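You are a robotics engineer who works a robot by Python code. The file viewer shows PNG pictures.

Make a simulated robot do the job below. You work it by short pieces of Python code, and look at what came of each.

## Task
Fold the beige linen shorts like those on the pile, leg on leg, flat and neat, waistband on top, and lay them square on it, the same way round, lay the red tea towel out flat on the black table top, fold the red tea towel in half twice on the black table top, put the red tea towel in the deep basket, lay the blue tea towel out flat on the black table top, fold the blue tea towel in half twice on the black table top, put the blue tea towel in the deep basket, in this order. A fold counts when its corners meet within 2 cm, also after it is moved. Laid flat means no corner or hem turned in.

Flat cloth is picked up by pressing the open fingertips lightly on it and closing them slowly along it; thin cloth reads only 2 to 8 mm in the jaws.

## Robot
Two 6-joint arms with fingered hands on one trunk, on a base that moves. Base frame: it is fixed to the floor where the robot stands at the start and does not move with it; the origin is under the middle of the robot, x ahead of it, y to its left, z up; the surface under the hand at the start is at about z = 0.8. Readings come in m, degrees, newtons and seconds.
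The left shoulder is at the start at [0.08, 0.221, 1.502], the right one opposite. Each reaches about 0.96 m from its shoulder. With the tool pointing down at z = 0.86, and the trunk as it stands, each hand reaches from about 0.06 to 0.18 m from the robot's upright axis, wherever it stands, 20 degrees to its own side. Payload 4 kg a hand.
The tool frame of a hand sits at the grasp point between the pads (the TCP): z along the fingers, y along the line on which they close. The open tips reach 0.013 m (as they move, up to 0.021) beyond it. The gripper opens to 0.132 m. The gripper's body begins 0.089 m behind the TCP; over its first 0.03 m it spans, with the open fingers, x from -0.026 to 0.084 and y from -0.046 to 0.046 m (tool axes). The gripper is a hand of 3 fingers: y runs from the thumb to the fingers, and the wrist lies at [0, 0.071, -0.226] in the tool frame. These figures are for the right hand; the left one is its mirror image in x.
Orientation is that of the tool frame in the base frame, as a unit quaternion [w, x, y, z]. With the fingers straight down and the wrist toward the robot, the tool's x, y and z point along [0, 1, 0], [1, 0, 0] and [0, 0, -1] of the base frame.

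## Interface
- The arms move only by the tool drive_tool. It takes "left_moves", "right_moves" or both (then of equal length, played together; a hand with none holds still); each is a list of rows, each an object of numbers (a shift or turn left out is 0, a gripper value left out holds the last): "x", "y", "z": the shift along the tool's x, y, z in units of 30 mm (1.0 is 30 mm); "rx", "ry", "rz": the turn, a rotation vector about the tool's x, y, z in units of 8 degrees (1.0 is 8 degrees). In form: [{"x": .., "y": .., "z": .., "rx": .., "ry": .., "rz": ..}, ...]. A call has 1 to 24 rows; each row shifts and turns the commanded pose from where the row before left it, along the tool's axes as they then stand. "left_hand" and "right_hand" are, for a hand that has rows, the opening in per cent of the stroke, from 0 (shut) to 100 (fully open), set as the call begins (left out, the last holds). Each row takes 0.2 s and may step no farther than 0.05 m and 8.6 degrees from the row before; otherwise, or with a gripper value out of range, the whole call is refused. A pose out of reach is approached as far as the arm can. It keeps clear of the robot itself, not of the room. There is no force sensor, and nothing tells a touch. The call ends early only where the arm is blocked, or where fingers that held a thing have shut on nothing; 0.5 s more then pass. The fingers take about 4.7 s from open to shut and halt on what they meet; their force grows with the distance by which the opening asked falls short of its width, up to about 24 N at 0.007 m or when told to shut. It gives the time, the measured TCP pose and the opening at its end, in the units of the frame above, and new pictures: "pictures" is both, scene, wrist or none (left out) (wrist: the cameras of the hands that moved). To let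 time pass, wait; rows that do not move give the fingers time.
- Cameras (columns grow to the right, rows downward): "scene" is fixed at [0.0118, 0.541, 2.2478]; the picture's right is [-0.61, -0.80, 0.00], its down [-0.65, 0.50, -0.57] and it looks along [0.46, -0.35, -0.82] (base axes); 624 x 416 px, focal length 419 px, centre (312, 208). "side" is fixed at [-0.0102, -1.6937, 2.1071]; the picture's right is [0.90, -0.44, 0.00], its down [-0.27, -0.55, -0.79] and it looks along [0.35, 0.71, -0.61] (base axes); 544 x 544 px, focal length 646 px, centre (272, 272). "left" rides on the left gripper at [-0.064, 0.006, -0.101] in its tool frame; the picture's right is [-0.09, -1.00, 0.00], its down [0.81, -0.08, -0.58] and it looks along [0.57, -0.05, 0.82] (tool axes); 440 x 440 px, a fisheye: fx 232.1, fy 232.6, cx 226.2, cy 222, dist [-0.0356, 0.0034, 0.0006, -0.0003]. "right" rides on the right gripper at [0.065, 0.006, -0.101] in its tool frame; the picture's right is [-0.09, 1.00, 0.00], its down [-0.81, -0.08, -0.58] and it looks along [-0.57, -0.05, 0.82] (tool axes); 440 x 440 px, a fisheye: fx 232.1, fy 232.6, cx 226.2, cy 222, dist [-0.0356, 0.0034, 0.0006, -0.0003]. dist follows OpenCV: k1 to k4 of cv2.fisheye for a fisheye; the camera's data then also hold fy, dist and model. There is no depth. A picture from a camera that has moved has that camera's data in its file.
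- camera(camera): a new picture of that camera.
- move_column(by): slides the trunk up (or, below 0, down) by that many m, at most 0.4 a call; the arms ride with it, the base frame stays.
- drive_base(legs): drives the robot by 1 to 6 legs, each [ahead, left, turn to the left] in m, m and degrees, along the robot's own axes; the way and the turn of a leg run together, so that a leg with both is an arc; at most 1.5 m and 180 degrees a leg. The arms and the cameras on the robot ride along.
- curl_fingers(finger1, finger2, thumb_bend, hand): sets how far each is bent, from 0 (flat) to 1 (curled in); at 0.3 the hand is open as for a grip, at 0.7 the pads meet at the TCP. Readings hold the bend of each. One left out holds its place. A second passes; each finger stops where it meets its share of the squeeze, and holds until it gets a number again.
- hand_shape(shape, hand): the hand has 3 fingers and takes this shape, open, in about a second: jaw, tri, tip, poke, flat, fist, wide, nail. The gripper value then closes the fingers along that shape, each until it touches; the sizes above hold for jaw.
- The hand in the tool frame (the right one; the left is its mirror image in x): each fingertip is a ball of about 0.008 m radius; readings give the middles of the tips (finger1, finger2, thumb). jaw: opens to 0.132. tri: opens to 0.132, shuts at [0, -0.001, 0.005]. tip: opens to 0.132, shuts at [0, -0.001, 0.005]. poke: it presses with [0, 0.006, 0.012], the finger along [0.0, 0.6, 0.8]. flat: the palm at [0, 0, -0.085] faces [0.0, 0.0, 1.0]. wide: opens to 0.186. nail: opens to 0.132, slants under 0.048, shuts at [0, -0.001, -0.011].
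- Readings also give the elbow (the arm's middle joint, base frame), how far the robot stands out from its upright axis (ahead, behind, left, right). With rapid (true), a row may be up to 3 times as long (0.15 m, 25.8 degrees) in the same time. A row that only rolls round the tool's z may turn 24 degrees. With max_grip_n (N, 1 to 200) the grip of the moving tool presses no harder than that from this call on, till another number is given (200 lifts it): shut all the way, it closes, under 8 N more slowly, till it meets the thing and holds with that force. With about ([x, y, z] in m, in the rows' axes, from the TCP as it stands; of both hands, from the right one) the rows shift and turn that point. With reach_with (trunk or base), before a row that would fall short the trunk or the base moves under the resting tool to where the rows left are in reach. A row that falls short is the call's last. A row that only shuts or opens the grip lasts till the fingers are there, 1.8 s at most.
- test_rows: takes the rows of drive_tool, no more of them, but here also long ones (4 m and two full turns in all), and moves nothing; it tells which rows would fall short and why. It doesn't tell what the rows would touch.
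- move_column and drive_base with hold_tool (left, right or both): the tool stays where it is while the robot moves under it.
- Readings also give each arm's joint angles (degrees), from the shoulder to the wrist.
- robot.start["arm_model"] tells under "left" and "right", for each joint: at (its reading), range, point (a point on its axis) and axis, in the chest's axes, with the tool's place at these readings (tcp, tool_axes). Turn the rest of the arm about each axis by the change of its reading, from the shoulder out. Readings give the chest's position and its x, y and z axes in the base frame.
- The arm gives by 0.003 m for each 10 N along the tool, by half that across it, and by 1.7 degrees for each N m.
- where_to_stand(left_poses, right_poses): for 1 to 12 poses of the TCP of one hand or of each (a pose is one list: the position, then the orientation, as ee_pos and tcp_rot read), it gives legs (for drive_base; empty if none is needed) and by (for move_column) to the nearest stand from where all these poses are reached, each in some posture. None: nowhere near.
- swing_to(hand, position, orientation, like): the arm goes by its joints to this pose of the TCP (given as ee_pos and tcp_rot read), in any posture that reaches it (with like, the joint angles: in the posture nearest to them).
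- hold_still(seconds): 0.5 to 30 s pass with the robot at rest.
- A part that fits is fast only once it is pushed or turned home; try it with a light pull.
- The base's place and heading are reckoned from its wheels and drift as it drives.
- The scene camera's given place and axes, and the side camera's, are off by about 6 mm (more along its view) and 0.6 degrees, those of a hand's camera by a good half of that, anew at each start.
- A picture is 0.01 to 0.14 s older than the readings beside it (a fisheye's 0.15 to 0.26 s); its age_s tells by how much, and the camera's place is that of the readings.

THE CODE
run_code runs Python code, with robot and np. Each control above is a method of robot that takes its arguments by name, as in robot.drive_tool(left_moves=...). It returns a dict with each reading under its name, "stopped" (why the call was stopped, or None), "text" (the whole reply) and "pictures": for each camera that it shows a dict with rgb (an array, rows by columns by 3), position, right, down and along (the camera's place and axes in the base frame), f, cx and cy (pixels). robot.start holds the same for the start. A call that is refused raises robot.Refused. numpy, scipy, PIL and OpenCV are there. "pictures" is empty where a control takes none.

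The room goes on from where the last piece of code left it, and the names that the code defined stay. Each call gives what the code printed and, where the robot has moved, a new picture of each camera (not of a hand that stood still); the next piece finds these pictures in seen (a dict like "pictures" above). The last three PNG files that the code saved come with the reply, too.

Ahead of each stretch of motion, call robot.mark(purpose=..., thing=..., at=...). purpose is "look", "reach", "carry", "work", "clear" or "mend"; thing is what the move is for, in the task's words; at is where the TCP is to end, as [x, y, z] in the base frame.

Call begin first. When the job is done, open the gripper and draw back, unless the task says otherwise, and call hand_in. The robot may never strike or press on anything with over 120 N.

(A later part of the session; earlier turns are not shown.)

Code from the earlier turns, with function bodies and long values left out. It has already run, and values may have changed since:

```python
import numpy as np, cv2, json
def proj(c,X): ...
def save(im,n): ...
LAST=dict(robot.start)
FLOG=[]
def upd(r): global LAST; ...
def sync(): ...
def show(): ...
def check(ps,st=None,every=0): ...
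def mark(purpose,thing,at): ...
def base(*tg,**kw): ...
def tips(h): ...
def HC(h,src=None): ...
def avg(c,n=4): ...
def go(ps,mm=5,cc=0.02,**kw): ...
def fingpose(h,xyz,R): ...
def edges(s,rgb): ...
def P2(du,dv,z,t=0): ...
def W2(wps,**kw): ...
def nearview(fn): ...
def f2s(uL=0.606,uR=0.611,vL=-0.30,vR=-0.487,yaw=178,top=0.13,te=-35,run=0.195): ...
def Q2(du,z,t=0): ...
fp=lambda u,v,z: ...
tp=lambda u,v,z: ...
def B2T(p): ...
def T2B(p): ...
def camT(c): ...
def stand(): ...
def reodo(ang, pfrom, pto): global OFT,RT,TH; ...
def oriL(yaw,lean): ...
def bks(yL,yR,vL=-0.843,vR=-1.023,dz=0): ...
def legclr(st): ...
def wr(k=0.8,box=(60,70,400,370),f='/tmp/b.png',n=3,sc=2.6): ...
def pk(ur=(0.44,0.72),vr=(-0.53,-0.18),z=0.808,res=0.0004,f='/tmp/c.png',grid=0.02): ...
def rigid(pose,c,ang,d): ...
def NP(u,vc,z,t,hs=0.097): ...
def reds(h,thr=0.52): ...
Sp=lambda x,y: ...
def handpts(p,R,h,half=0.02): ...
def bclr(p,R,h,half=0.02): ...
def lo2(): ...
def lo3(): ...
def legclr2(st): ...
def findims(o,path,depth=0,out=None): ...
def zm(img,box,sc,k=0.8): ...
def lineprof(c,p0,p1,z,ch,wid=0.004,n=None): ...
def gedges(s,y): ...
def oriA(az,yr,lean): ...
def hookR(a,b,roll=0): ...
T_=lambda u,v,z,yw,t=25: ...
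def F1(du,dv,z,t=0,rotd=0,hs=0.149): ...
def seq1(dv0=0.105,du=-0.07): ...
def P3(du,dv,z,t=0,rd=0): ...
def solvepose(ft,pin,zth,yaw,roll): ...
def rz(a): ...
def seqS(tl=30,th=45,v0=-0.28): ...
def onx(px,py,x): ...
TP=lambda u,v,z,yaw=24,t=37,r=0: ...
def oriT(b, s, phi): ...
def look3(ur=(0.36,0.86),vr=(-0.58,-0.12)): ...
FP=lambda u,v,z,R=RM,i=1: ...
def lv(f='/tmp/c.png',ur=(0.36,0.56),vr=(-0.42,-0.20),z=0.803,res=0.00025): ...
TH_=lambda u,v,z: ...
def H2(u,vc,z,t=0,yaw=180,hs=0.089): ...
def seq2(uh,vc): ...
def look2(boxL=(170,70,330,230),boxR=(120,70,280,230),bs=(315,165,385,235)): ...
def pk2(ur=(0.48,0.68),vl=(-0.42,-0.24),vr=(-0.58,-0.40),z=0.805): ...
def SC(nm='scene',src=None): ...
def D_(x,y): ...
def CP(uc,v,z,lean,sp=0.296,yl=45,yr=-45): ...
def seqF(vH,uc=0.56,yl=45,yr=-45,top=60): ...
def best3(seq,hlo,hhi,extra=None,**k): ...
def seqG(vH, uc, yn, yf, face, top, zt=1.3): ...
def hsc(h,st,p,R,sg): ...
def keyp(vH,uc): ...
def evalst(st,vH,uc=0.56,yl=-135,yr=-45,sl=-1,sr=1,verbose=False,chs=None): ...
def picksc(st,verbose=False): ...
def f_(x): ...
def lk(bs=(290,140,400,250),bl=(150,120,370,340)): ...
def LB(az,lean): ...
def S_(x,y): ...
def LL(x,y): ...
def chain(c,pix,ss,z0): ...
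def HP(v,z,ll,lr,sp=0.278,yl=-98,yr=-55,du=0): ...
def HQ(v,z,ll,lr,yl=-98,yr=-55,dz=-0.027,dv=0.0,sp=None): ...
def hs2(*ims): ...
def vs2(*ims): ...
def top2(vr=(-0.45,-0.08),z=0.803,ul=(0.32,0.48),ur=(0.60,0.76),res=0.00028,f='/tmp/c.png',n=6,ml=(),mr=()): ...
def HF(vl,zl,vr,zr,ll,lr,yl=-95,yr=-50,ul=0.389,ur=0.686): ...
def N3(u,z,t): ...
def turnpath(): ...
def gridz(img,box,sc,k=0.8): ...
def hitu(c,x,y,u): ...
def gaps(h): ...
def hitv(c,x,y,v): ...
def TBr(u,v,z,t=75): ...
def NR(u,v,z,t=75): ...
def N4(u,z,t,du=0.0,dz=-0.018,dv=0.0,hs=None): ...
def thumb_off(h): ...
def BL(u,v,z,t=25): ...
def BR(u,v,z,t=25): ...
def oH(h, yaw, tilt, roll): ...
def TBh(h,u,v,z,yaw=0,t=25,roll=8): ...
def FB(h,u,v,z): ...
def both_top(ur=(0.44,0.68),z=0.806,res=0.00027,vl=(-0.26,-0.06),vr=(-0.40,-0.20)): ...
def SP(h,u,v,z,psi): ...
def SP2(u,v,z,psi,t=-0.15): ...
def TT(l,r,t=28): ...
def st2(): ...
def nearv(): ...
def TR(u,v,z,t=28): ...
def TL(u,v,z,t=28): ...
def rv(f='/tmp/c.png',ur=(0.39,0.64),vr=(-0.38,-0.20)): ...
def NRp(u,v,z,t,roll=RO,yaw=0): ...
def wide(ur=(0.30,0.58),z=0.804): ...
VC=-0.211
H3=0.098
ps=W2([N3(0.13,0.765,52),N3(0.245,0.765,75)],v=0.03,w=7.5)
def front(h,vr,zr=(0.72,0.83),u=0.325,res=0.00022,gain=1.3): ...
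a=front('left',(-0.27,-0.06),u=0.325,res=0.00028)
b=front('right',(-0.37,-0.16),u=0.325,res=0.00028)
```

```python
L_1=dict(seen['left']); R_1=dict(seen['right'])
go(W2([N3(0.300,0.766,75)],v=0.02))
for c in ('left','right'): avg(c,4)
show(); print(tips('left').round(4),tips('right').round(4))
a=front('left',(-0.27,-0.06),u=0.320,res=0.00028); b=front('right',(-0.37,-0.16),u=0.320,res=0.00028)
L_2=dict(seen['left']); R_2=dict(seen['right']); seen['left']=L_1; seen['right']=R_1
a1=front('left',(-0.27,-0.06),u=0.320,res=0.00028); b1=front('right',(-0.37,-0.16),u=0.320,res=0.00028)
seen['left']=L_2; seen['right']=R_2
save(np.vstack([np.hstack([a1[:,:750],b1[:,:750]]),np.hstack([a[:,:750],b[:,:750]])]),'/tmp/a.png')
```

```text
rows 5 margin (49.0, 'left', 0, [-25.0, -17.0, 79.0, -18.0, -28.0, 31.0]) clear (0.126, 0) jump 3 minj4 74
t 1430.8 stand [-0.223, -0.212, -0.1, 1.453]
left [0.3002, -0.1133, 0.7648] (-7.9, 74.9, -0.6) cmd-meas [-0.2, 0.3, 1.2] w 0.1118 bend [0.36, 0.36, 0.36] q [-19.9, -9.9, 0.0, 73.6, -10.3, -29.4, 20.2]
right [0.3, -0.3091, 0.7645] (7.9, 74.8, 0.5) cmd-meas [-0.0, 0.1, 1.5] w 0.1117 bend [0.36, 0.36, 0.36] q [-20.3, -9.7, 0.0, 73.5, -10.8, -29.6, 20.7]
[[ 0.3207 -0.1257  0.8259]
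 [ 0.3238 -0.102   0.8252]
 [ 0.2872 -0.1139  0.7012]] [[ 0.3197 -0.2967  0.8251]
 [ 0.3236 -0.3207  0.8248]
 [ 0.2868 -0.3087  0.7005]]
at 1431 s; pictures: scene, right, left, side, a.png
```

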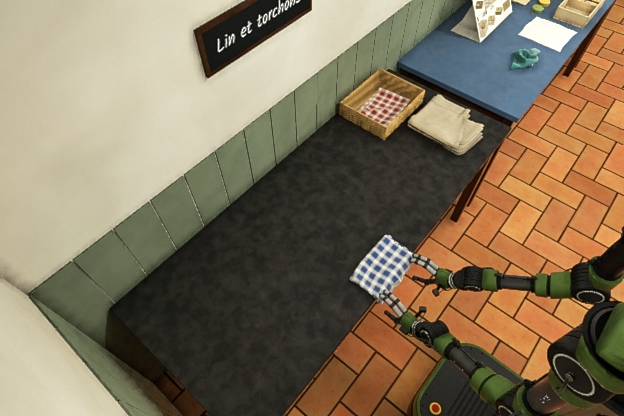

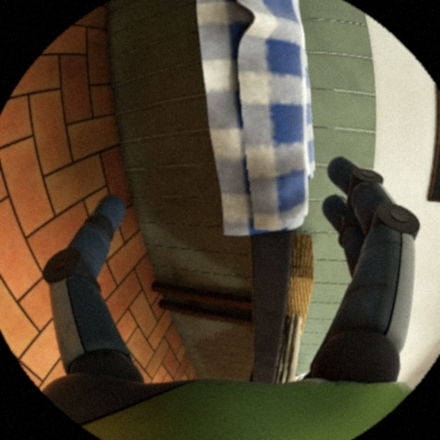

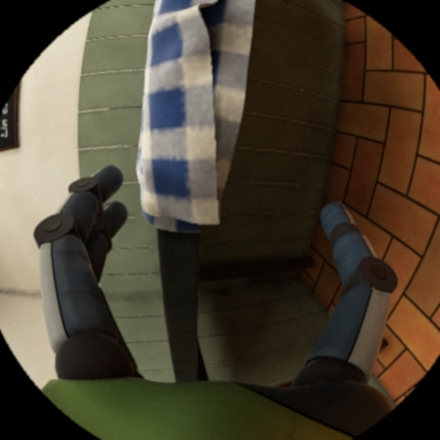

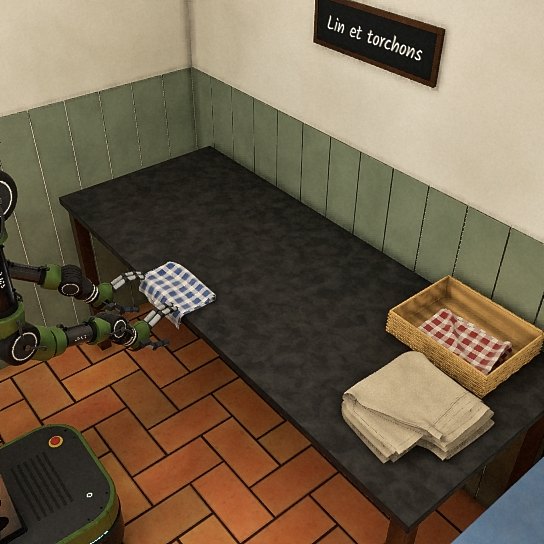

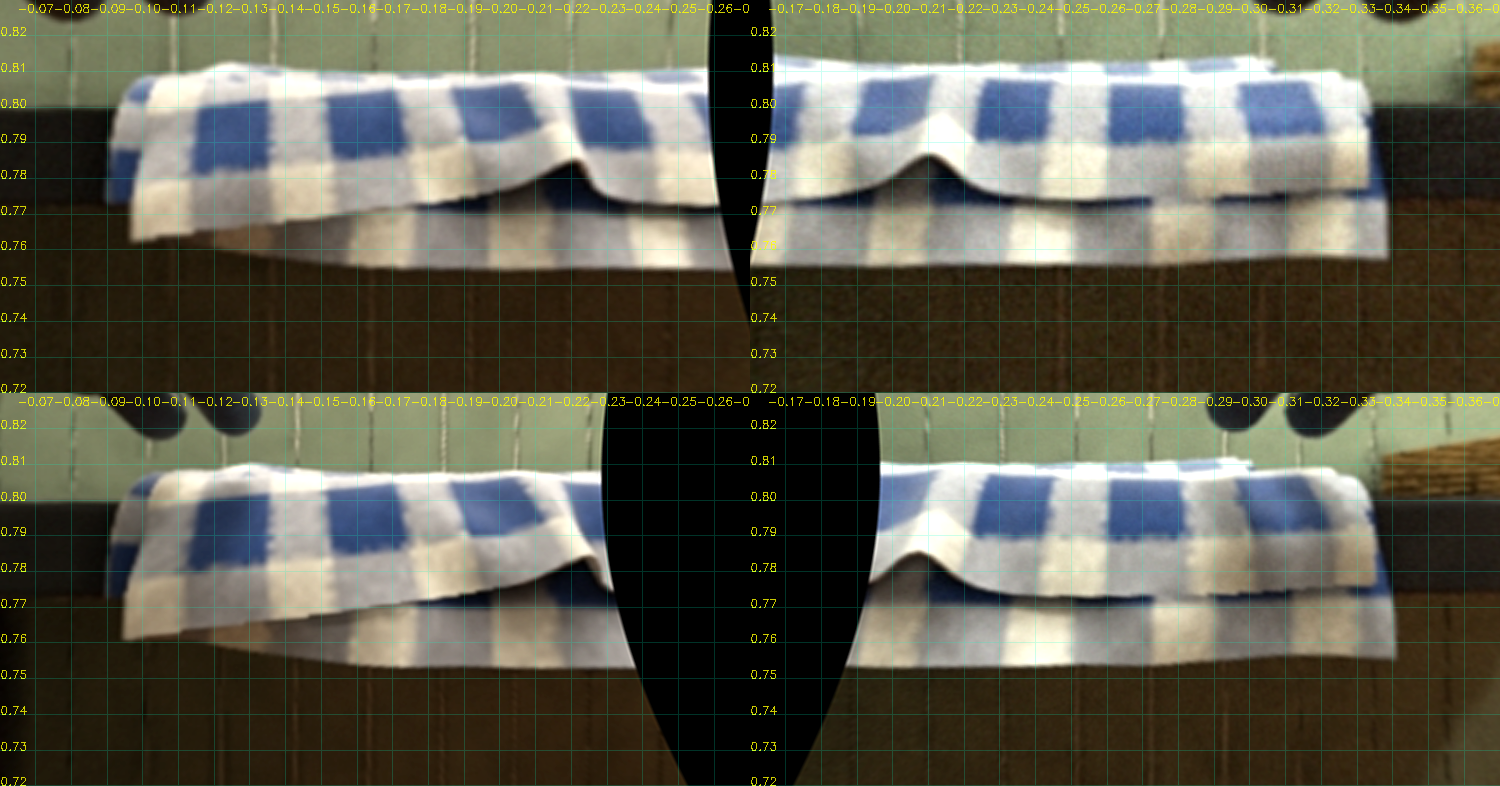

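```python
def curl2(f,t):
    for h in ('left','right'): upd(robot.curl_fingers(finger1=f,finger2=f,thumb_bend=t,hand=h))
mark('reach','blue tea towel',N3(0.356,0.758,75)[1][0])
go(W2([N3(0.354,0.764,75)],v=0.015),lh=100,rh=100)
print(tips('left').round(4),tips('right').round(4)); show()
wr(box=(0,0,440,440),sc=1.8)
```

```text
rows 6 margin (51.8, 'right', 5, [-17.0, -3.0, 66.0, -8.0, -28.0, 16.0]) clear (0.126, 0) jump 2 minj4 66
[[ 0.3762 -0.1265  0.8328]
 [ 0.3794 -0.103   0.8321]
 [ 0.3393 -0.1137  0.6881]] [[ 0.3763 -0.2961  0.8334]
 [ 0.3793 -0.3198  0.832 ]
 [ 0.3375 -0.3084  0.6903]]
t 1433.3 stand [-0.223, -0.212, -0.1, 1.453]
left [0.354, -0.1136, 0.7622] (-7.9, 75.2, -0.5) cmd-meas [0.0, 0.6, 1.8] w 0.131 bend [0.3, 0.3, 0.27] q [-16.8, -1.9, 0.0, 65.0, -7.6, -28.1, 15.2]
right [0.3536, -0.3088, 0.7634] (7.9, 74.8, 0.5) cmd-meas [0.4, -0.2, 0.6] w 0.1314 bend [0.3, 0.3, 0.3] q [-17.0, -2.0, 0.0, 65.5, -7.1, -29.0, 14.8]
at 1433 s; pictures: scene, right, left, side, b.png
```

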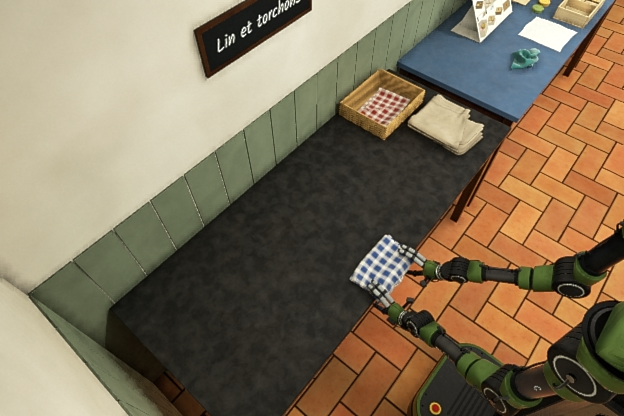

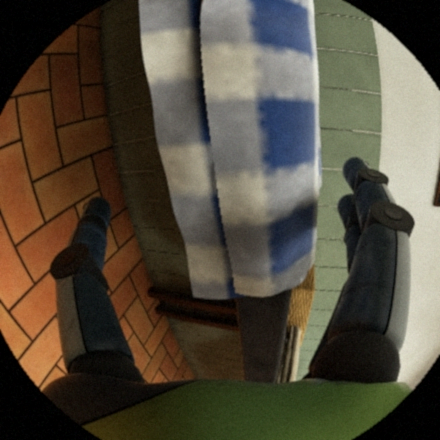

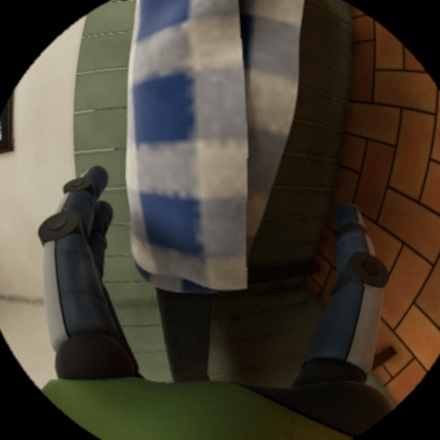

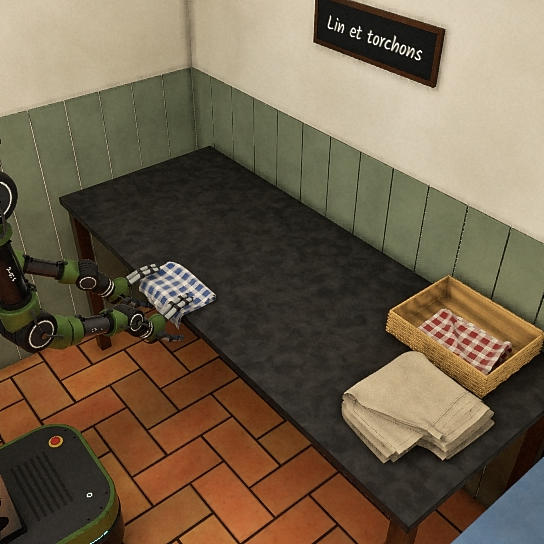

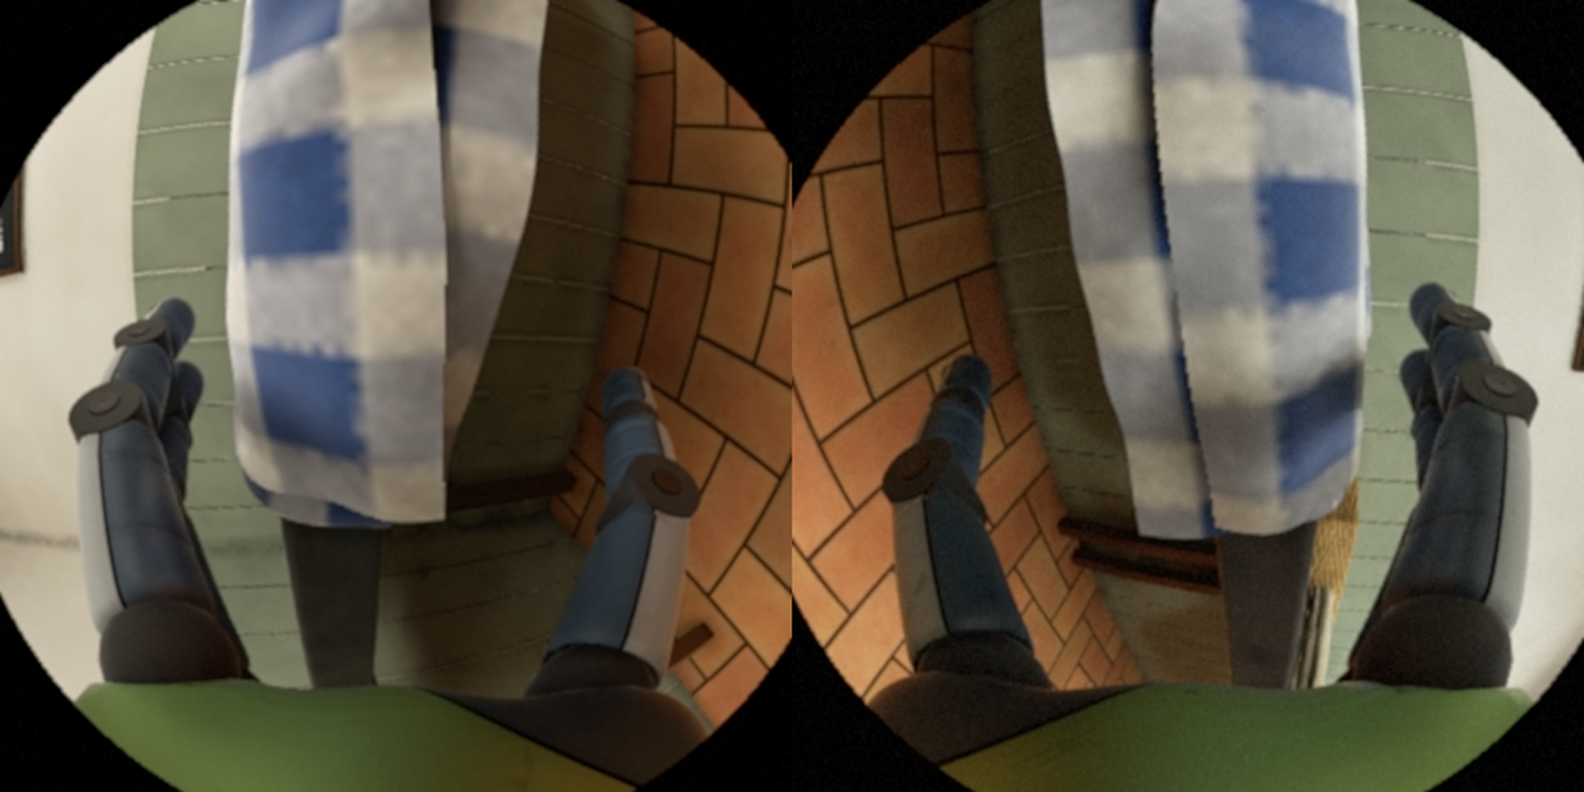

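```python
tb={}
for h,w,b,t in FLOG:
    if h=='right': tb[round(b[2],2)]=np.round(t[2],4).tolist()
for k in sorted(tb):
    if k>=0.6: print(k,tb[k])
fb={}
for h,w,b,t in FLOG:
    if h=='right': fb[round(b[0],2)]=np.round(t[0],4).tolist()
print([(k,fb[k]) for k in sorted(fb) if k>=0.55])
for t in (82,86,90):
    ps=W2([N3(0.345,0.758,80),N3(0.330,0.763,t),N3(0.325,0.79,t)],v=0.006,w=3); check(ps,every=4)
```

```text
0.6 [-0.0004, -0.0249, 0.0024]
0.61 [0.0005, -0.0256, 0.0039]
0.62 [-0.0005, -0.0209, 0.004]
0.63 [0.0008, -0.0193, 0.0041]
0.64 [0.0, -0.0188, 0.0036]
0.65 [0.0002, -0.0167, 0.0039]
0.66 [-0.0003, -0.0189, 0.0061]
0.67 [0.0003, -0.0151, 0.0041]
0.68 [0.001, -0.0093, 0.0021]
0.69 [0.0, -0.0116, 0.0052]
0.7 [0.0001, -0.0092, 0.0042]
0.71 [0.0002, -0.0077, 0.0034]
0.72 [-0.0002, -0.0051, 0.0029]
0.76 [-0.0001, -0.0022, 0.0012]
0.79 [-0.0001, -0.0005, -0.0006]
[(0.55, [0.0116, 0.0317, 0.0044]), (0.56, [0.0115, 0.0303, 0.0057]), (0.57, [0.0119, 0.0298, 0.0051]), (0.58, [0.0123, 0.0265, 0.0106]), (0.59, [0.012, 0.0258, 0.0054]), (0.6, [0.0124, 0.0252, 0.0054]), (0.61, [0.0125, 0.0241, 0.0048]), (0.62, [0.0123, 0.0224, 0.0053]), (0.63, [0.0115, 0.0202, 0.0051]), (0.64, [0.0123, 0.0176, 0.0047]), (0.65, [0.0114, 0.0161, 0.0051]), (0.66, [0.0124, 0.0144, 0.0055]), (0.67, [0.0119, 0.0134, 0.0051]), (0.68, [0.0124, 0.0108, 0.005]), (0.69, [0.0123, 0.0094, 0.0046]), (0.7, [0.0117, 0.0061, 0.0057]), (0.71, [0.0117, 0.0061, 0.0057]), (0.72, [0.012, 0.0035, 0.0048]), (0.73, [0.0121, 0.0043, -0.0004]), (0.74, [0.012, 0.0007, -0.0007]), (0.75, [0.0121, -0.0004, -0.0013])]
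0 {'left': [-17.0, -3.0, 65.0, -10.0, -26.0, 17.0], 'right': [-18.0, -3.0, 64.0, -10.0, -26.0, 18.0]} 0.126
4 {'left': [-19.0, -5.0, 63.0, -23.0, -17.0, 31.0], 'right': [-20.0, -5.0, 63.0, -24.0, -17.0, 32.0]} 0.126
8 {'left': [-20.0, -9.0, 71.0, -20.0, -21.0, 28.0], 'right': [-20.0, -8.0, 70.0, -20.0, -21.0, 29.0]} 0.126
10 {'left': [-20.0, -9.0, 72.0, -19.0, -22.0, 27.0], 'right': [-20.0, -9.0, 72.0, -19.0, -22.0, 28.0]} 0.126
rows 11 margin (47.4, 'right', 2, [-19.0, -3.0, 61.0, -19.0, -18.0, 27.0]) clear (0.126, 0) jump 5 minj4 61
0 {'left': [-17.0, -3.0, 65.0, -10.0, -26.0, 17.0], 'right': [-18.0, -3.0, 64.0, -10.0, -26.0, 18.0]} 0.126
4 {'left': [-19.0, -5.0, 60.0, -39.0, -12.0, 47.0], 'right': [-20.0, -4.0, 59.0, -40.0, -13.0, 48.0]} 0.126
8 {'left': [-20.0, -8.0, 67.0, -33.0, -16.0, 41.0], 'right': [-20.0, -8.0, 67.0, -34.0, -16.0, 42.0]} 0.126
10 {'left': [-20.0, -9.0, 69.0, -31.0, -17.0, 38.0], 'right': [-21.0, -8.0, 69.0, -31.0, -17.0, 39.0]} 0.126
rows 11 margin (45.3, 'right', 4, [-20.0, -4.0, 59.0, -40.0, -13.0, 48.0]) clear (0.126, 0) jump 10 minj4 59
0 {'left': [-17.0, -3.0, 65.0, -10.0, -26.0, 17.0], 'right': [-18.0, -3.0, 64.0, -10.0, -26.0, 18.0]} 0.126
4 {'left': [-19.0, -4.0, 57.0, -52.0, -10.0, 60.0], 'right': [-20.0, -3.0, 56.0, -53.0, -11.0, 61.0]} 0.126
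8 {'left': [-20.0, -6.0, 61.0, -64.0, -11.0, 71.0], 'right': [-21.0, -6.0, 60.0, -64.0, -11.0, 72.0]} 0.126
11 {'left': [-20.0, -8.0, 65.0, -53.0, -12.0, 60.0], 'right': [-21.0, -8.0, 65.0, -53.0, -12.0, 61.0]} 0.126
rows 12 margin (40.2, 'right', 5, [-20.0, -3.0, 54.0, -79.0, -10.0, 87.0]) clear (0.126, 0) jump 27 minj4 54
at 1433 s; pictures: none, as the robot has not moved
```

```python
for h in ('left','right'): upd(robot.curl_fingers(thumb_bend=0.76,hand=h))
print(tips('left').round(4),tips('right').round(4))
go(W2([N3(0.341,0.762,79),N3(0.328,0.764,83),N3(0.3245,0.772,83)],v=0.005,w=2.5))
print(tips('left').round(4),tips('right').round(4)); show()
wr(box=(0,0,440,440),sc=1.8)
```

```text
[[ 0.3775 -0.1265  0.8322]
 [ 0.3807 -0.103   0.8315]
 [ 0.3537 -0.1138  0.7607]] [[ 0.3765 -0.2961  0.8327]
 [ 0.3795 -0.3198  0.8313]
 [ 0.3545 -0.3087  0.7547]]
rows 9 margin (49.1, 'right', 5, [-20.0, -6.0, 63.0, -27.0, -17.0, 35.0]) clear (0.126, 0) jump 5 minj4 63
[[ 0.3373 -0.1257  0.843 ]
 [ 0.3405 -0.1022  0.8427]
 [ 0.3227 -0.1132  0.7777]] [[ 0.3365 -0.296   0.8433]
 [ 0.3396 -0.3197  0.8423]
 [ 0.3235 -0.3087  0.7705]]
t 1438.6 stand [-0.223, -0.212, -0.1, 1.454]
left [0.3246, -0.1131, 0.77] (-8.0, 82.8, -0.1) cmd-meas [-0.1, 0.1, 2.0] w 0.0534 bend [0.3, 0.3, 0.78] q [-19.4, -6.3, 0.0, 65.5, -23.0, -18.2, 31.0]
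right [0.3239, -0.3088, 0.7708] (8.2, 82.9, 0.1) cmd-meas [0.6, -0.2, 1.2] w 0.0603 bend [0.3, 0.3, 0.75] q [-19.9, -6.2, 0.0, 65.5, -24.0, -18.3, 32.1]
at 1439 s; pictures: scene, right, left, side, b.png
```

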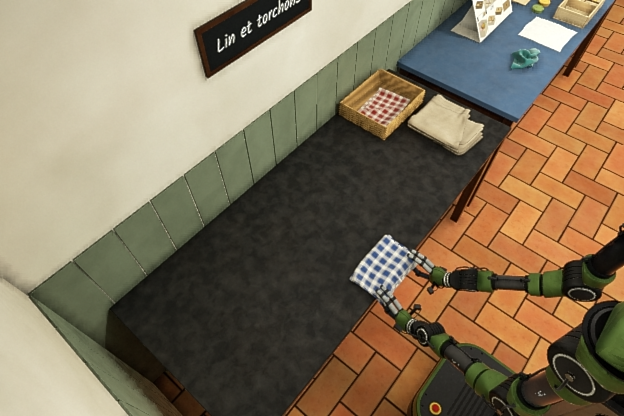

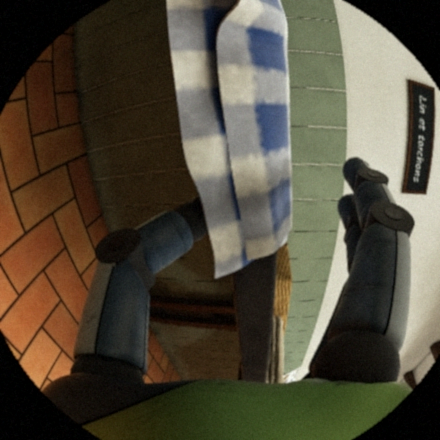

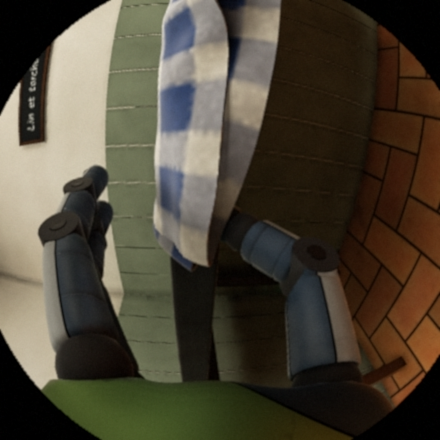

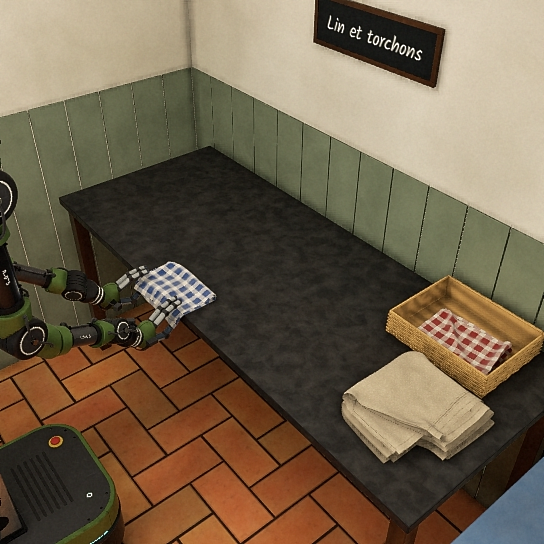

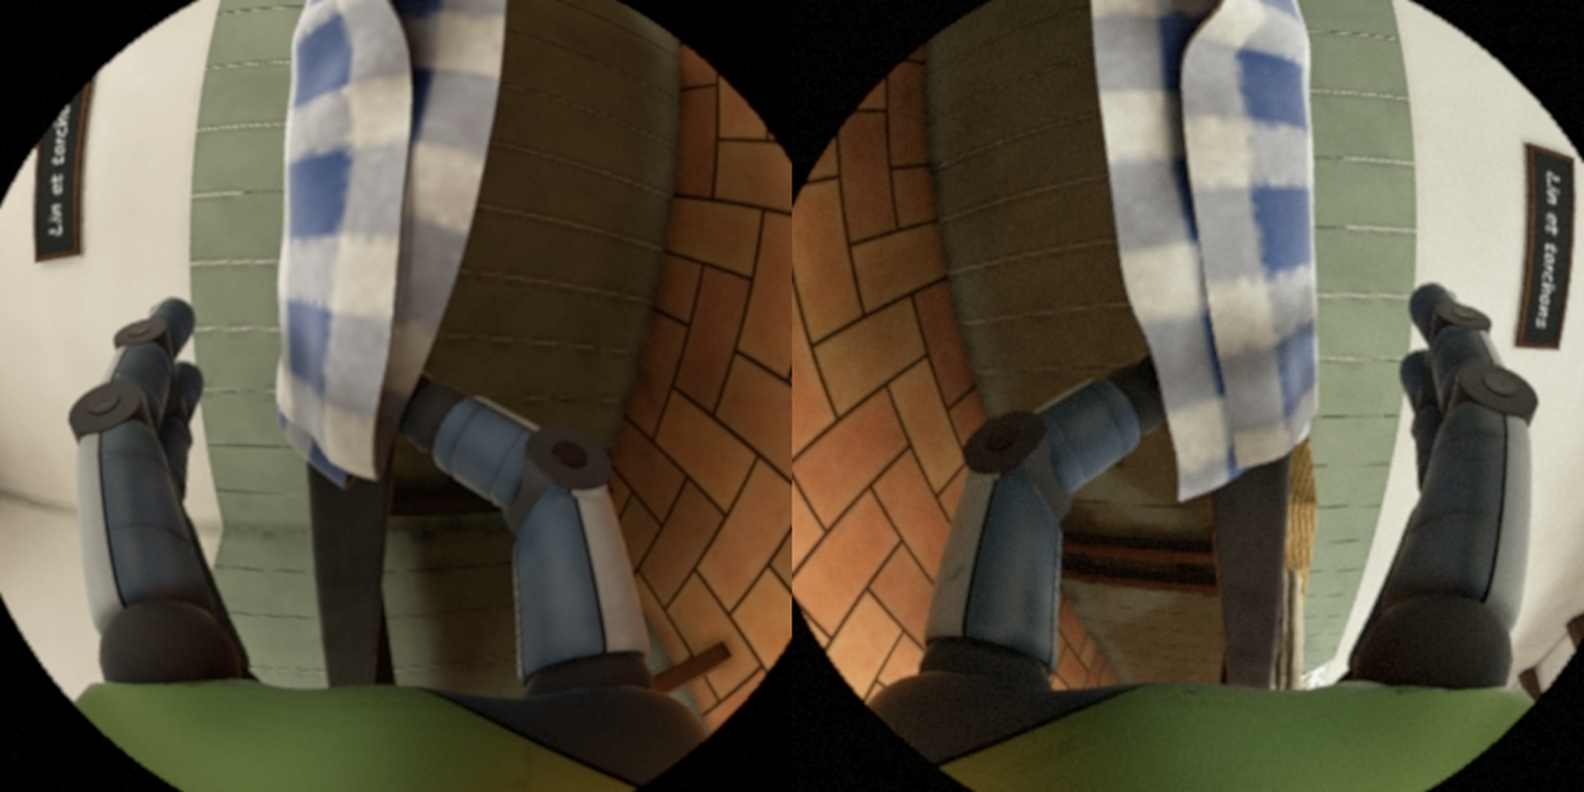

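```python
go(W2([N4(0.3235,0.778,83,dz=0.004),N4(0.322,0.785,83,dz=0.0065)],v=0.003,w=2.5))
print(tips('left').round(4),tips('right').round(4)); show()
wr(box=(60,100,380,340),sc=2.45)
```

```text
rows 9 margin (52.4, 'left', 0, [-20.0, -7.0, 66.0, -25.0, -18.0, 34.0]) clear (0.126, 0) jump 1 minj4 66
[[ 0.3352 -0.1265  0.8562]
 [ 0.3384 -0.1031  0.8559]
 [ 0.3206 -0.114   0.7909]] [[ 0.3343 -0.2967  0.8629]
 [ 0.3374 -0.3204  0.8619]
 [ 0.3214 -0.3094  0.7901]]
t 1441.0 stand [-0.223, -0.212, -0.1, 1.453]
left [0.3225, -0.1139, 0.7832] (-8.1, 82.8, -0.1) cmd-meas [-0.5, 0.9, 1.8] w 0.0534 bend [0.3, 0.3, 0.78] q [-19.7, -8.0, 0.0, 69.9, -20.7, -20.8, 28.7]
right [0.3217, -0.3094, 0.7904] (8.2, 82.9, 0.1) cmd-meas [0.3, 0.4, 1.1] w 0.0603 bend [0.3, 0.3, 0.75] q [-19.9, -8.6, 0.0, 71.8, -20.0, -21.9, 27.9]
at 1441 s; pictures: scene, right, left, side, b.png
```

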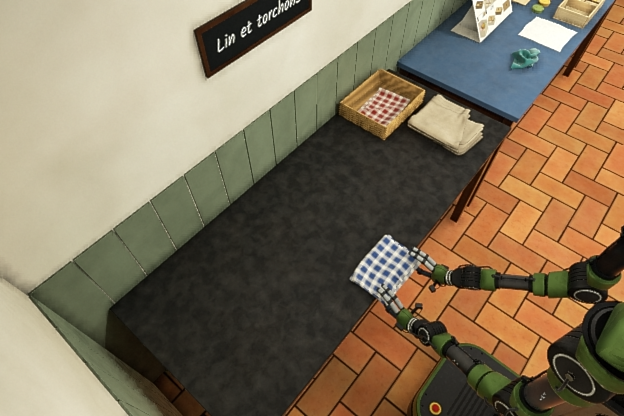

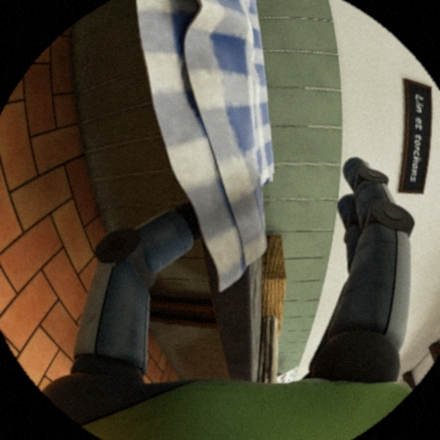

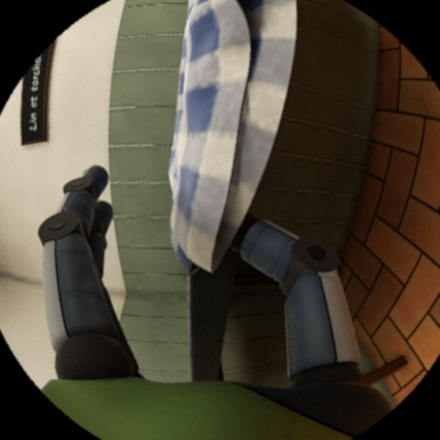

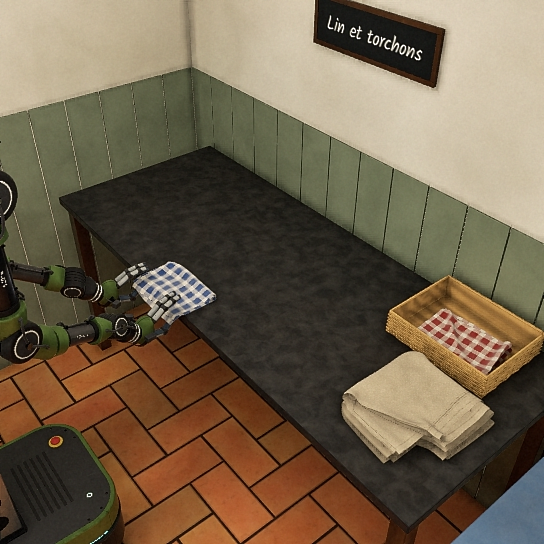

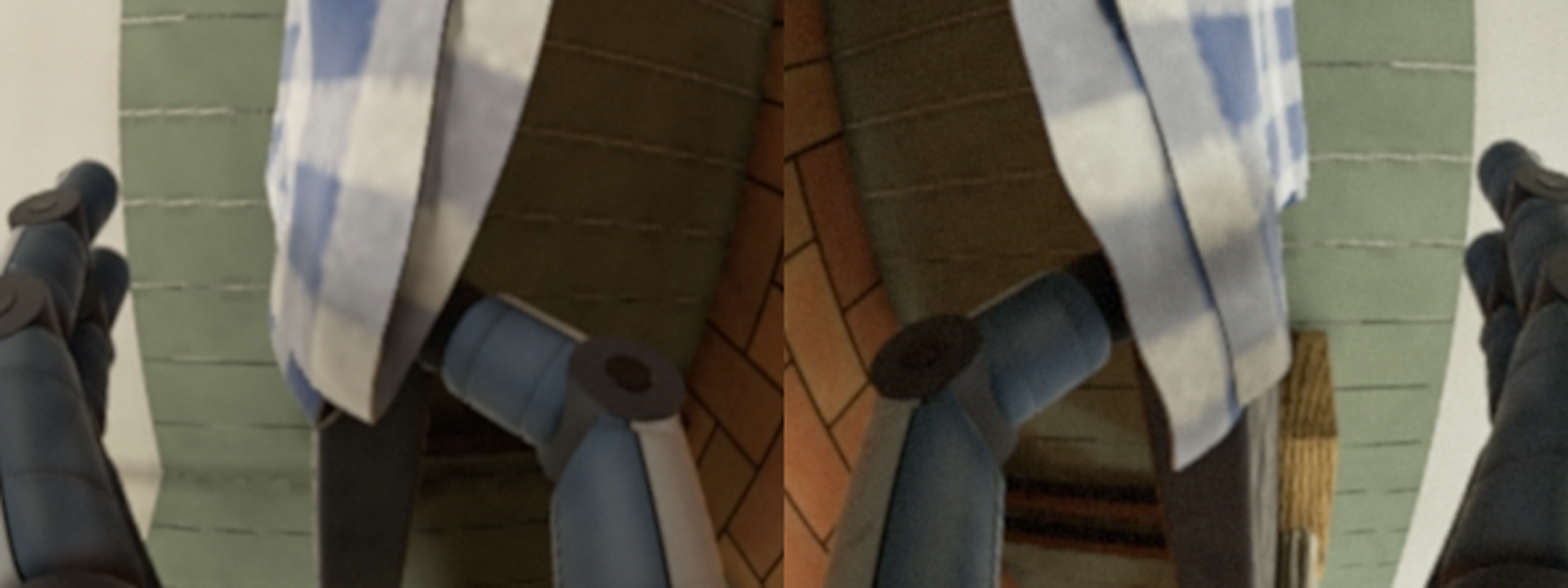

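```python
cr=HC('right'); cl=HC('left')
for nm,c,px,v in [('C3',cr,(220,292),-0.335),('C4',cr,(266,252),-0.331),('C4b',cr,(243,270),-0.331),('up',cl,(211,272),-0.097),('low',cl,(190,273),-0.089)]:
    print(nm,np.round(hitv(c,*px,v),4))
for h,c in (('left',cl),('right',cr)): print(h,proj(c,tips(h)).round(1).tolist(), c['position'].round(3))
avg('side',6); avg('scene',6)
im=zm(seen['side']['rgb'],(120,250,230,350),8,1.0); cs_=SC('side')
for h in ('left','right'):
    for p in proj(cs_,tips(h)): cv2.circle(im,(int((p[0]-120+0.5)*8),int((p[1]-250+0.5)*8)),4,(255,0,0),1)
im2=zm(seen['scene']['rgb'],(335,225,435,325),8,1.0); cs_=SC('scene')
for h in ('left','right'):
    for p in proj(cs_,tips(h)): cv2.circle(im2,(int((p[0]-335+0.5)*8),int((p[1]-225+0.5)*8)),4,(255,0,0),1)
save(np.hstack([im,im2]),'/tmp/a.png')
```

```text
C3 [ 0.2835 -0.335   0.7924]
C4 [ 0.3084 -0.331   0.8123]
C4b [ 0.2942 -0.331   0.8018]
up [ 0.2932 -0.097   0.7913]
low [ 0.302  -0.089   0.8004]
left [[94.5, 177.4], [101.2, 212.8], [209.2, 210.2]] [ 0.215 -0.162  0.802]
right [[351.6, 171.4], [344.5, 207.5], [222.3, 203.0]] [ 0.212 -0.263  0.812]
at 1441 s; pictures: a.png
```

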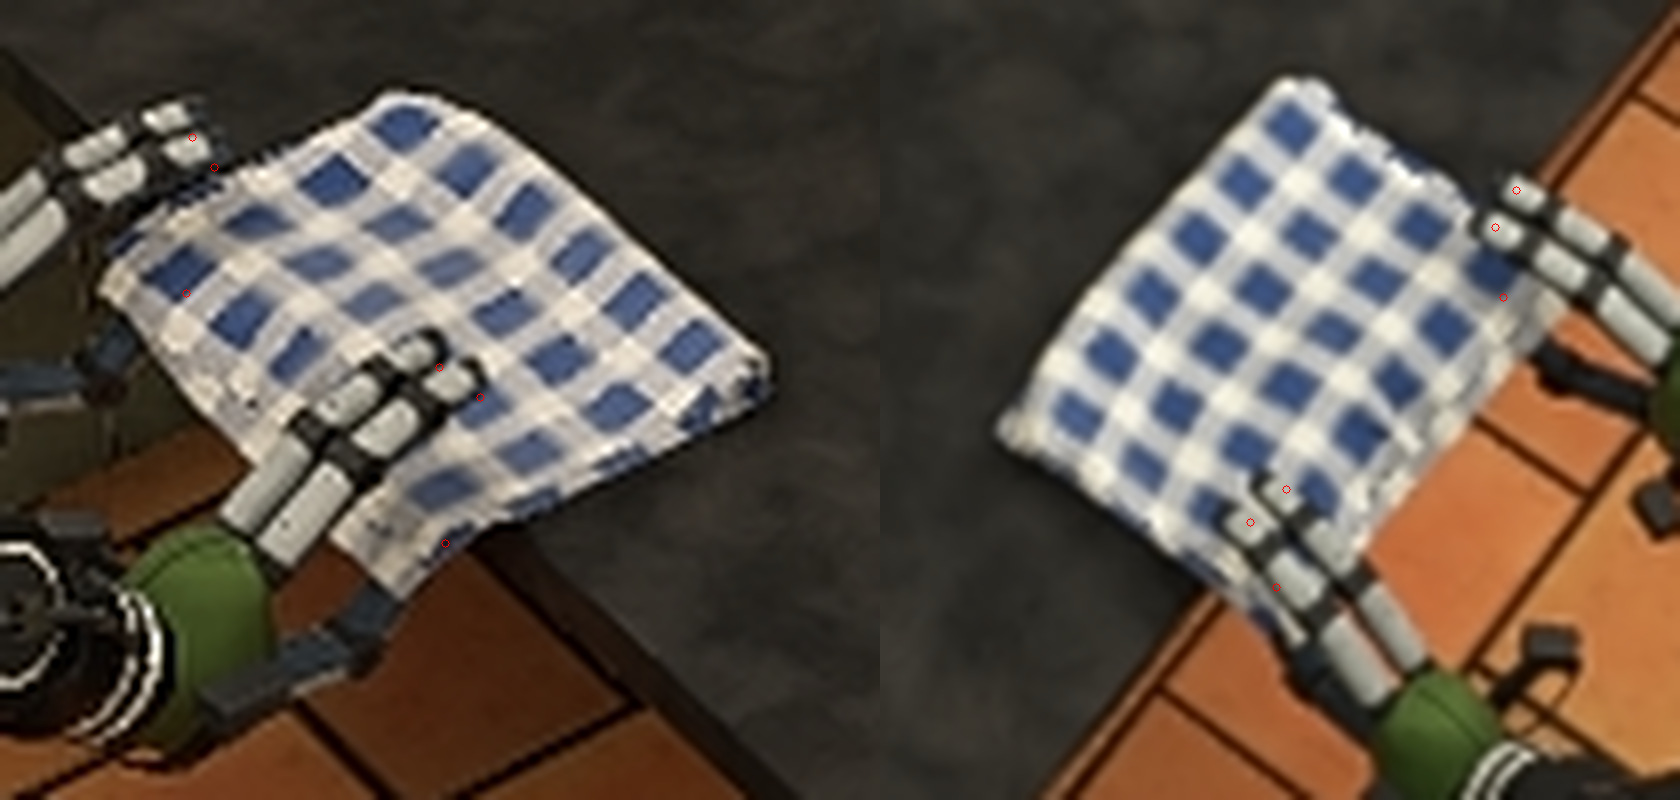

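```python
go(W2([N4(0.322,0.795,81,dz=0.003)],v=0.004,w=2.5))
for h in ('left','right'): upd(robot.curl_fingers(finger1=0.76,finger2=0.76,hand=h))
print(tips('left').round(4),tips('right').round(4),gaps('left'),gaps('right')); show()
wr(box=(60,100,380,340),sc=2.45)
```

```text
rows 5 margin (55.7, 'right', 4, [-20.0, -10.0, 76.0, -17.0, -25.0, 25.0]) clear (0.126, 0) jump 2 minj4 71
[[ 0.3341 -0.1267  0.813 ]
 [ 0.3371 -0.1035  0.812 ]
 [ 0.3221 -0.1141  0.7991]] [[ 0.3353 -0.2958  0.8195]
 [ 0.3383 -0.3198  0.8186]
 [ 0.3217 -0.3092  0.7969]] [0.0223 0.0224] [0.0296 0.0293]
t 1445.5 stand [-0.223, -0.212, -0.1, 1.454]
left [0.3232, -0.114, 0.7955] (-8.0, 81.4, -0.2) cmd-meas [-1.2, 1.0, -0.5] w 0.0069 bend [0.62, 0.63, 0.78] q [-19.5, -9.1, 0.0, 74.3, -16.1, -25.1, 24.1]
right [0.3221, -0.3093, 0.7971] (8.0, 81.3, 0.2) cmd-meas [-0.1, 0.3, 0.9] w 0.0136 bend [0.59, 0.59, 0.75] q [-19.7, -9.3, 0.0, 74.9, -15.7, -25.6, 23.9]
at 1446 s; pictures: scene, right, left, side, b.png
```

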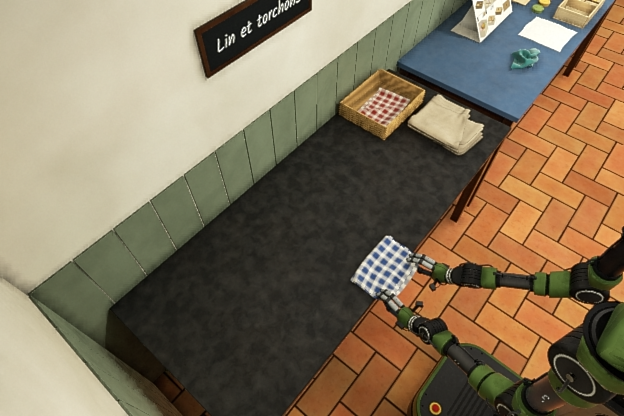

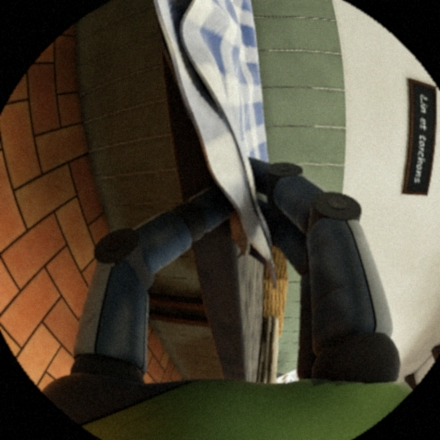

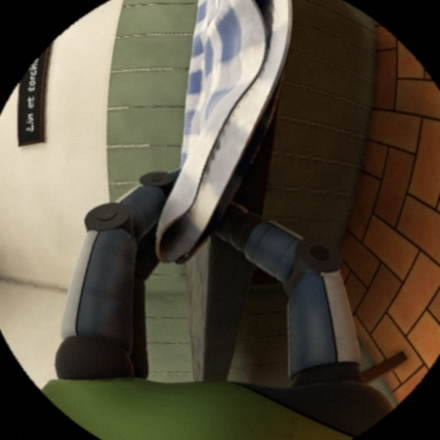

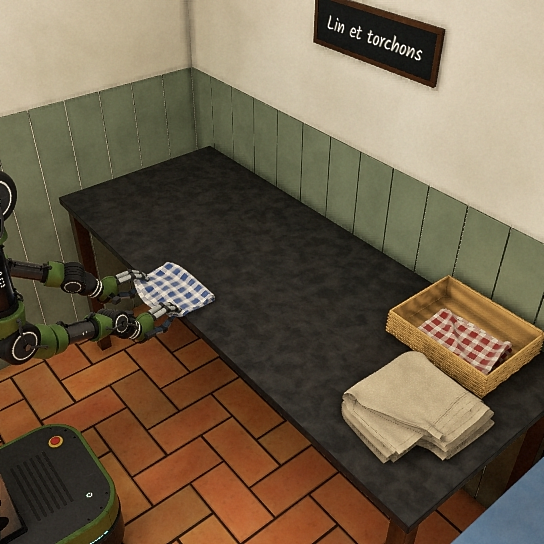

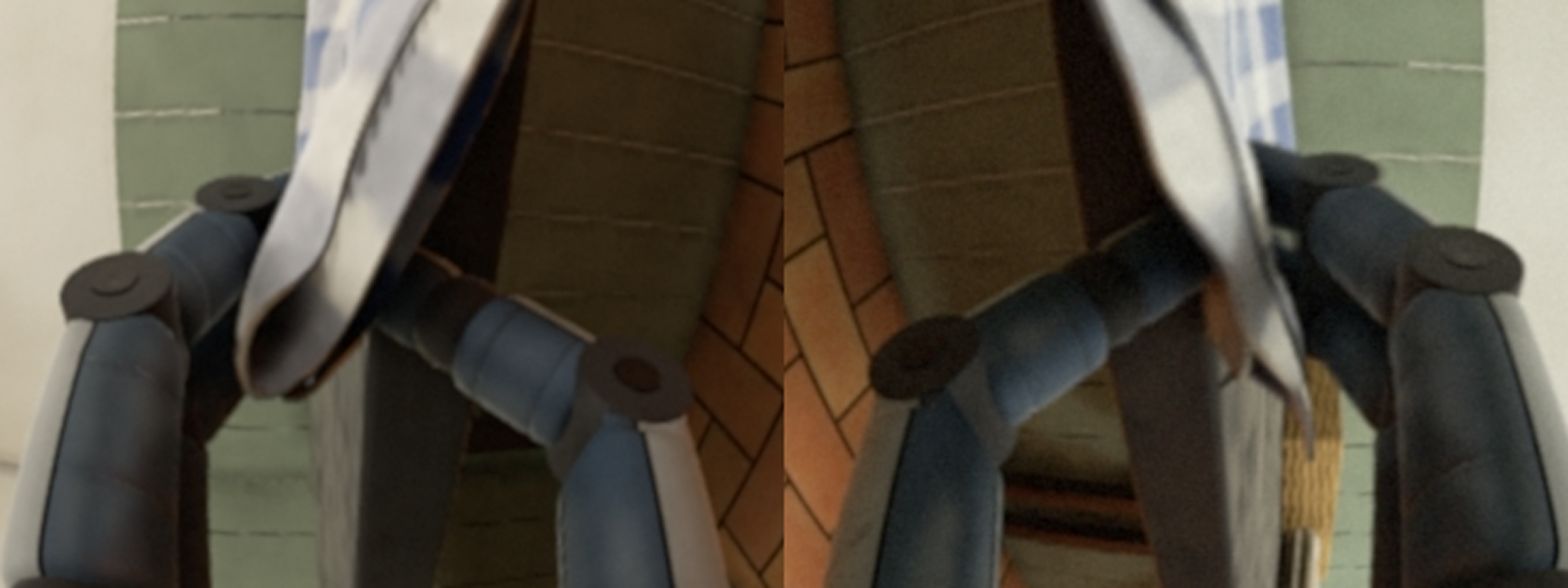

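```python
r=robot.camera(camera='right'); print([k for k in r.keys()])
if 'right_fingertips' in r: upd(r)
show(); print(gaps('left'),gaps('right'))
for c in ('left','right'): avg(c,8)
save(np.hstack([zm(seen['left']['rgb'],(140,150,280,290),6,0.55),zm(seen['right']['rgb'],(180,160,320,300),6,0.55)]),'/tmp/b.png')
```

```text
['stopped', 'text', 'taken', 'pictures']
t 1445.5 stand [-0.223, -0.212, -0.1, 1.454]
left [0.3232, -0.114, 0.7955] (-8.0, 81.4, -0.2) cmd-meas [-1.2, 1.0, -0.5] w 0.0069 bend [0.62, 0.63, 0.78] q [-19.5, -9.1, 0.0, 74.3, -16.1, -25.1, 24.1]
right [0.3221, -0.3093, 0.7971] (8.0, 81.3, 0.2) cmd-meas [-0.1, 0.3, 0.9] w 0.0136 bend [0.59, 0.59, 0.75] q [-19.7, -9.3, 0.0, 74.9, -15.7, -25.6, 23.9]
[0.0223 0.0224] [0.0296 0.0293]
at 1446 s; pictures: b.png
```

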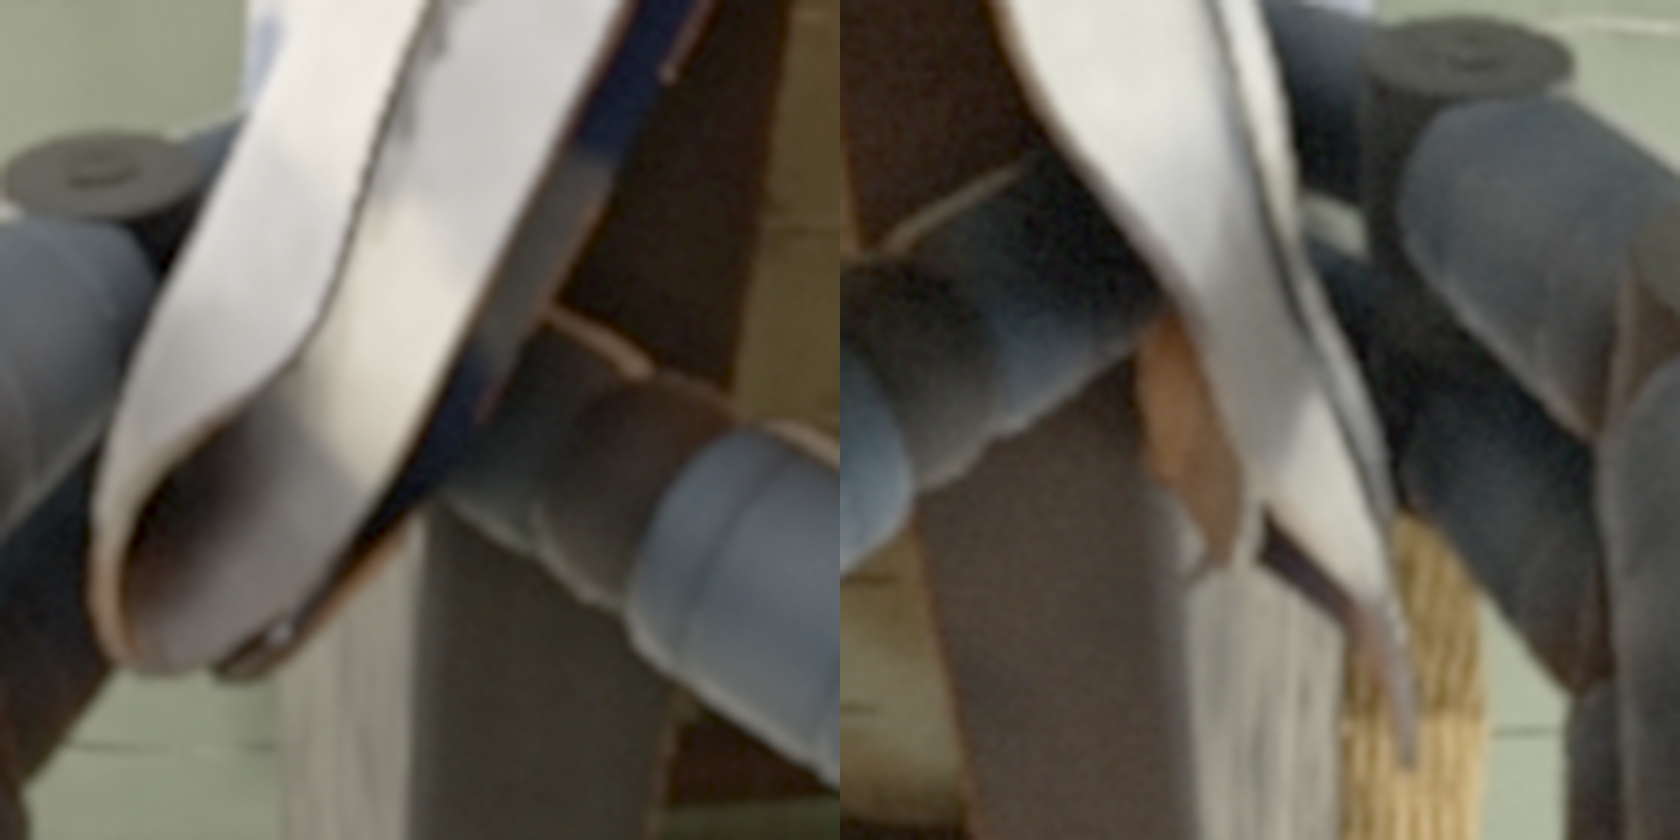

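```python
mark('carry','blue tea towel',(0.43,VC-H3,1.05))
go(W2([N4(0.321,0.808,79,dz=0.002)],v=0.004,w=2.5))
print(tips('left').round(4),tips('right').round(4),gaps('left'),gaps('right'),LAST['left_bend'],LAST['right_bend'])
for h in ('left','right'): upd(robot.curl_fingers(thumb_bend=0.71,hand=h))
print(tips('left').round(4),tips('right').round(4),gaps('left'),gaps('right')); show()
for c in ('left','right'): avg(c,8)
save(np.hstack([zm(seen['left']['rgb'],(140,150,280,290),6,0.55),zm(seen['right']['rgb'],(180,160,320,300),6,0.55)]),'/tmp/b.png')
```

```text
rows 5 margin (54.5, 'left', 4, [-19.0, -12.0, 80.0, -13.0, -30.0, 21.0]) clear (0.126, 0) jump 1 minj4 76
[[ 0.331  -0.1261  0.8214]
 [ 0.3355 -0.1025  0.8205]
 [ 0.3202 -0.1122  0.8099]] [[ 0.3291 -0.296   0.8212]
 [ 0.3329 -0.3196  0.8204]
 [ 0.3209 -0.3086  0.8064]] [0.021 0.021] [0.0211 0.0215] [0.64, 0.64, 0.78] [0.66, 0.66, 0.74]
[[ 0.3217 -0.1255  0.8097]
 [ 0.3254 -0.1011  0.809 ]
 [ 0.3236 -0.1135  0.7938]] [[ 0.3225 -0.2971  0.8134]
 [ 0.3265 -0.3203  0.8136]
 [ 0.3231 -0.3083  0.7955]] [0.0201 0.0197] [0.0211 0.022 ]
t 1450.5 stand [-0.223, -0.212, -0.1, 1.453]
left [0.3213, -0.1132, 0.8067] (-8.0, 79.3, -0.3) cmd-meas [-0.3, 0.2, 1.3] w 0.004 bend [0.73, 0.73, 0.69] q [-19.1, -10.5, 0.0, 79.2, -11.6, -30.2, 19.8]
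right [0.3207, -0.3089, 0.8093] (8.0, 79.2, 0.3) cmd-meas [0.3, -0.1, 0.7] w 0.0056 bend [0.72, 0.72, 0.69] q [-19.7, -10.6, 0.0, 79.8, -12.2, -31.0, 20.4]
at 1452 s; pictures: scene, right, left, side, b.png
```

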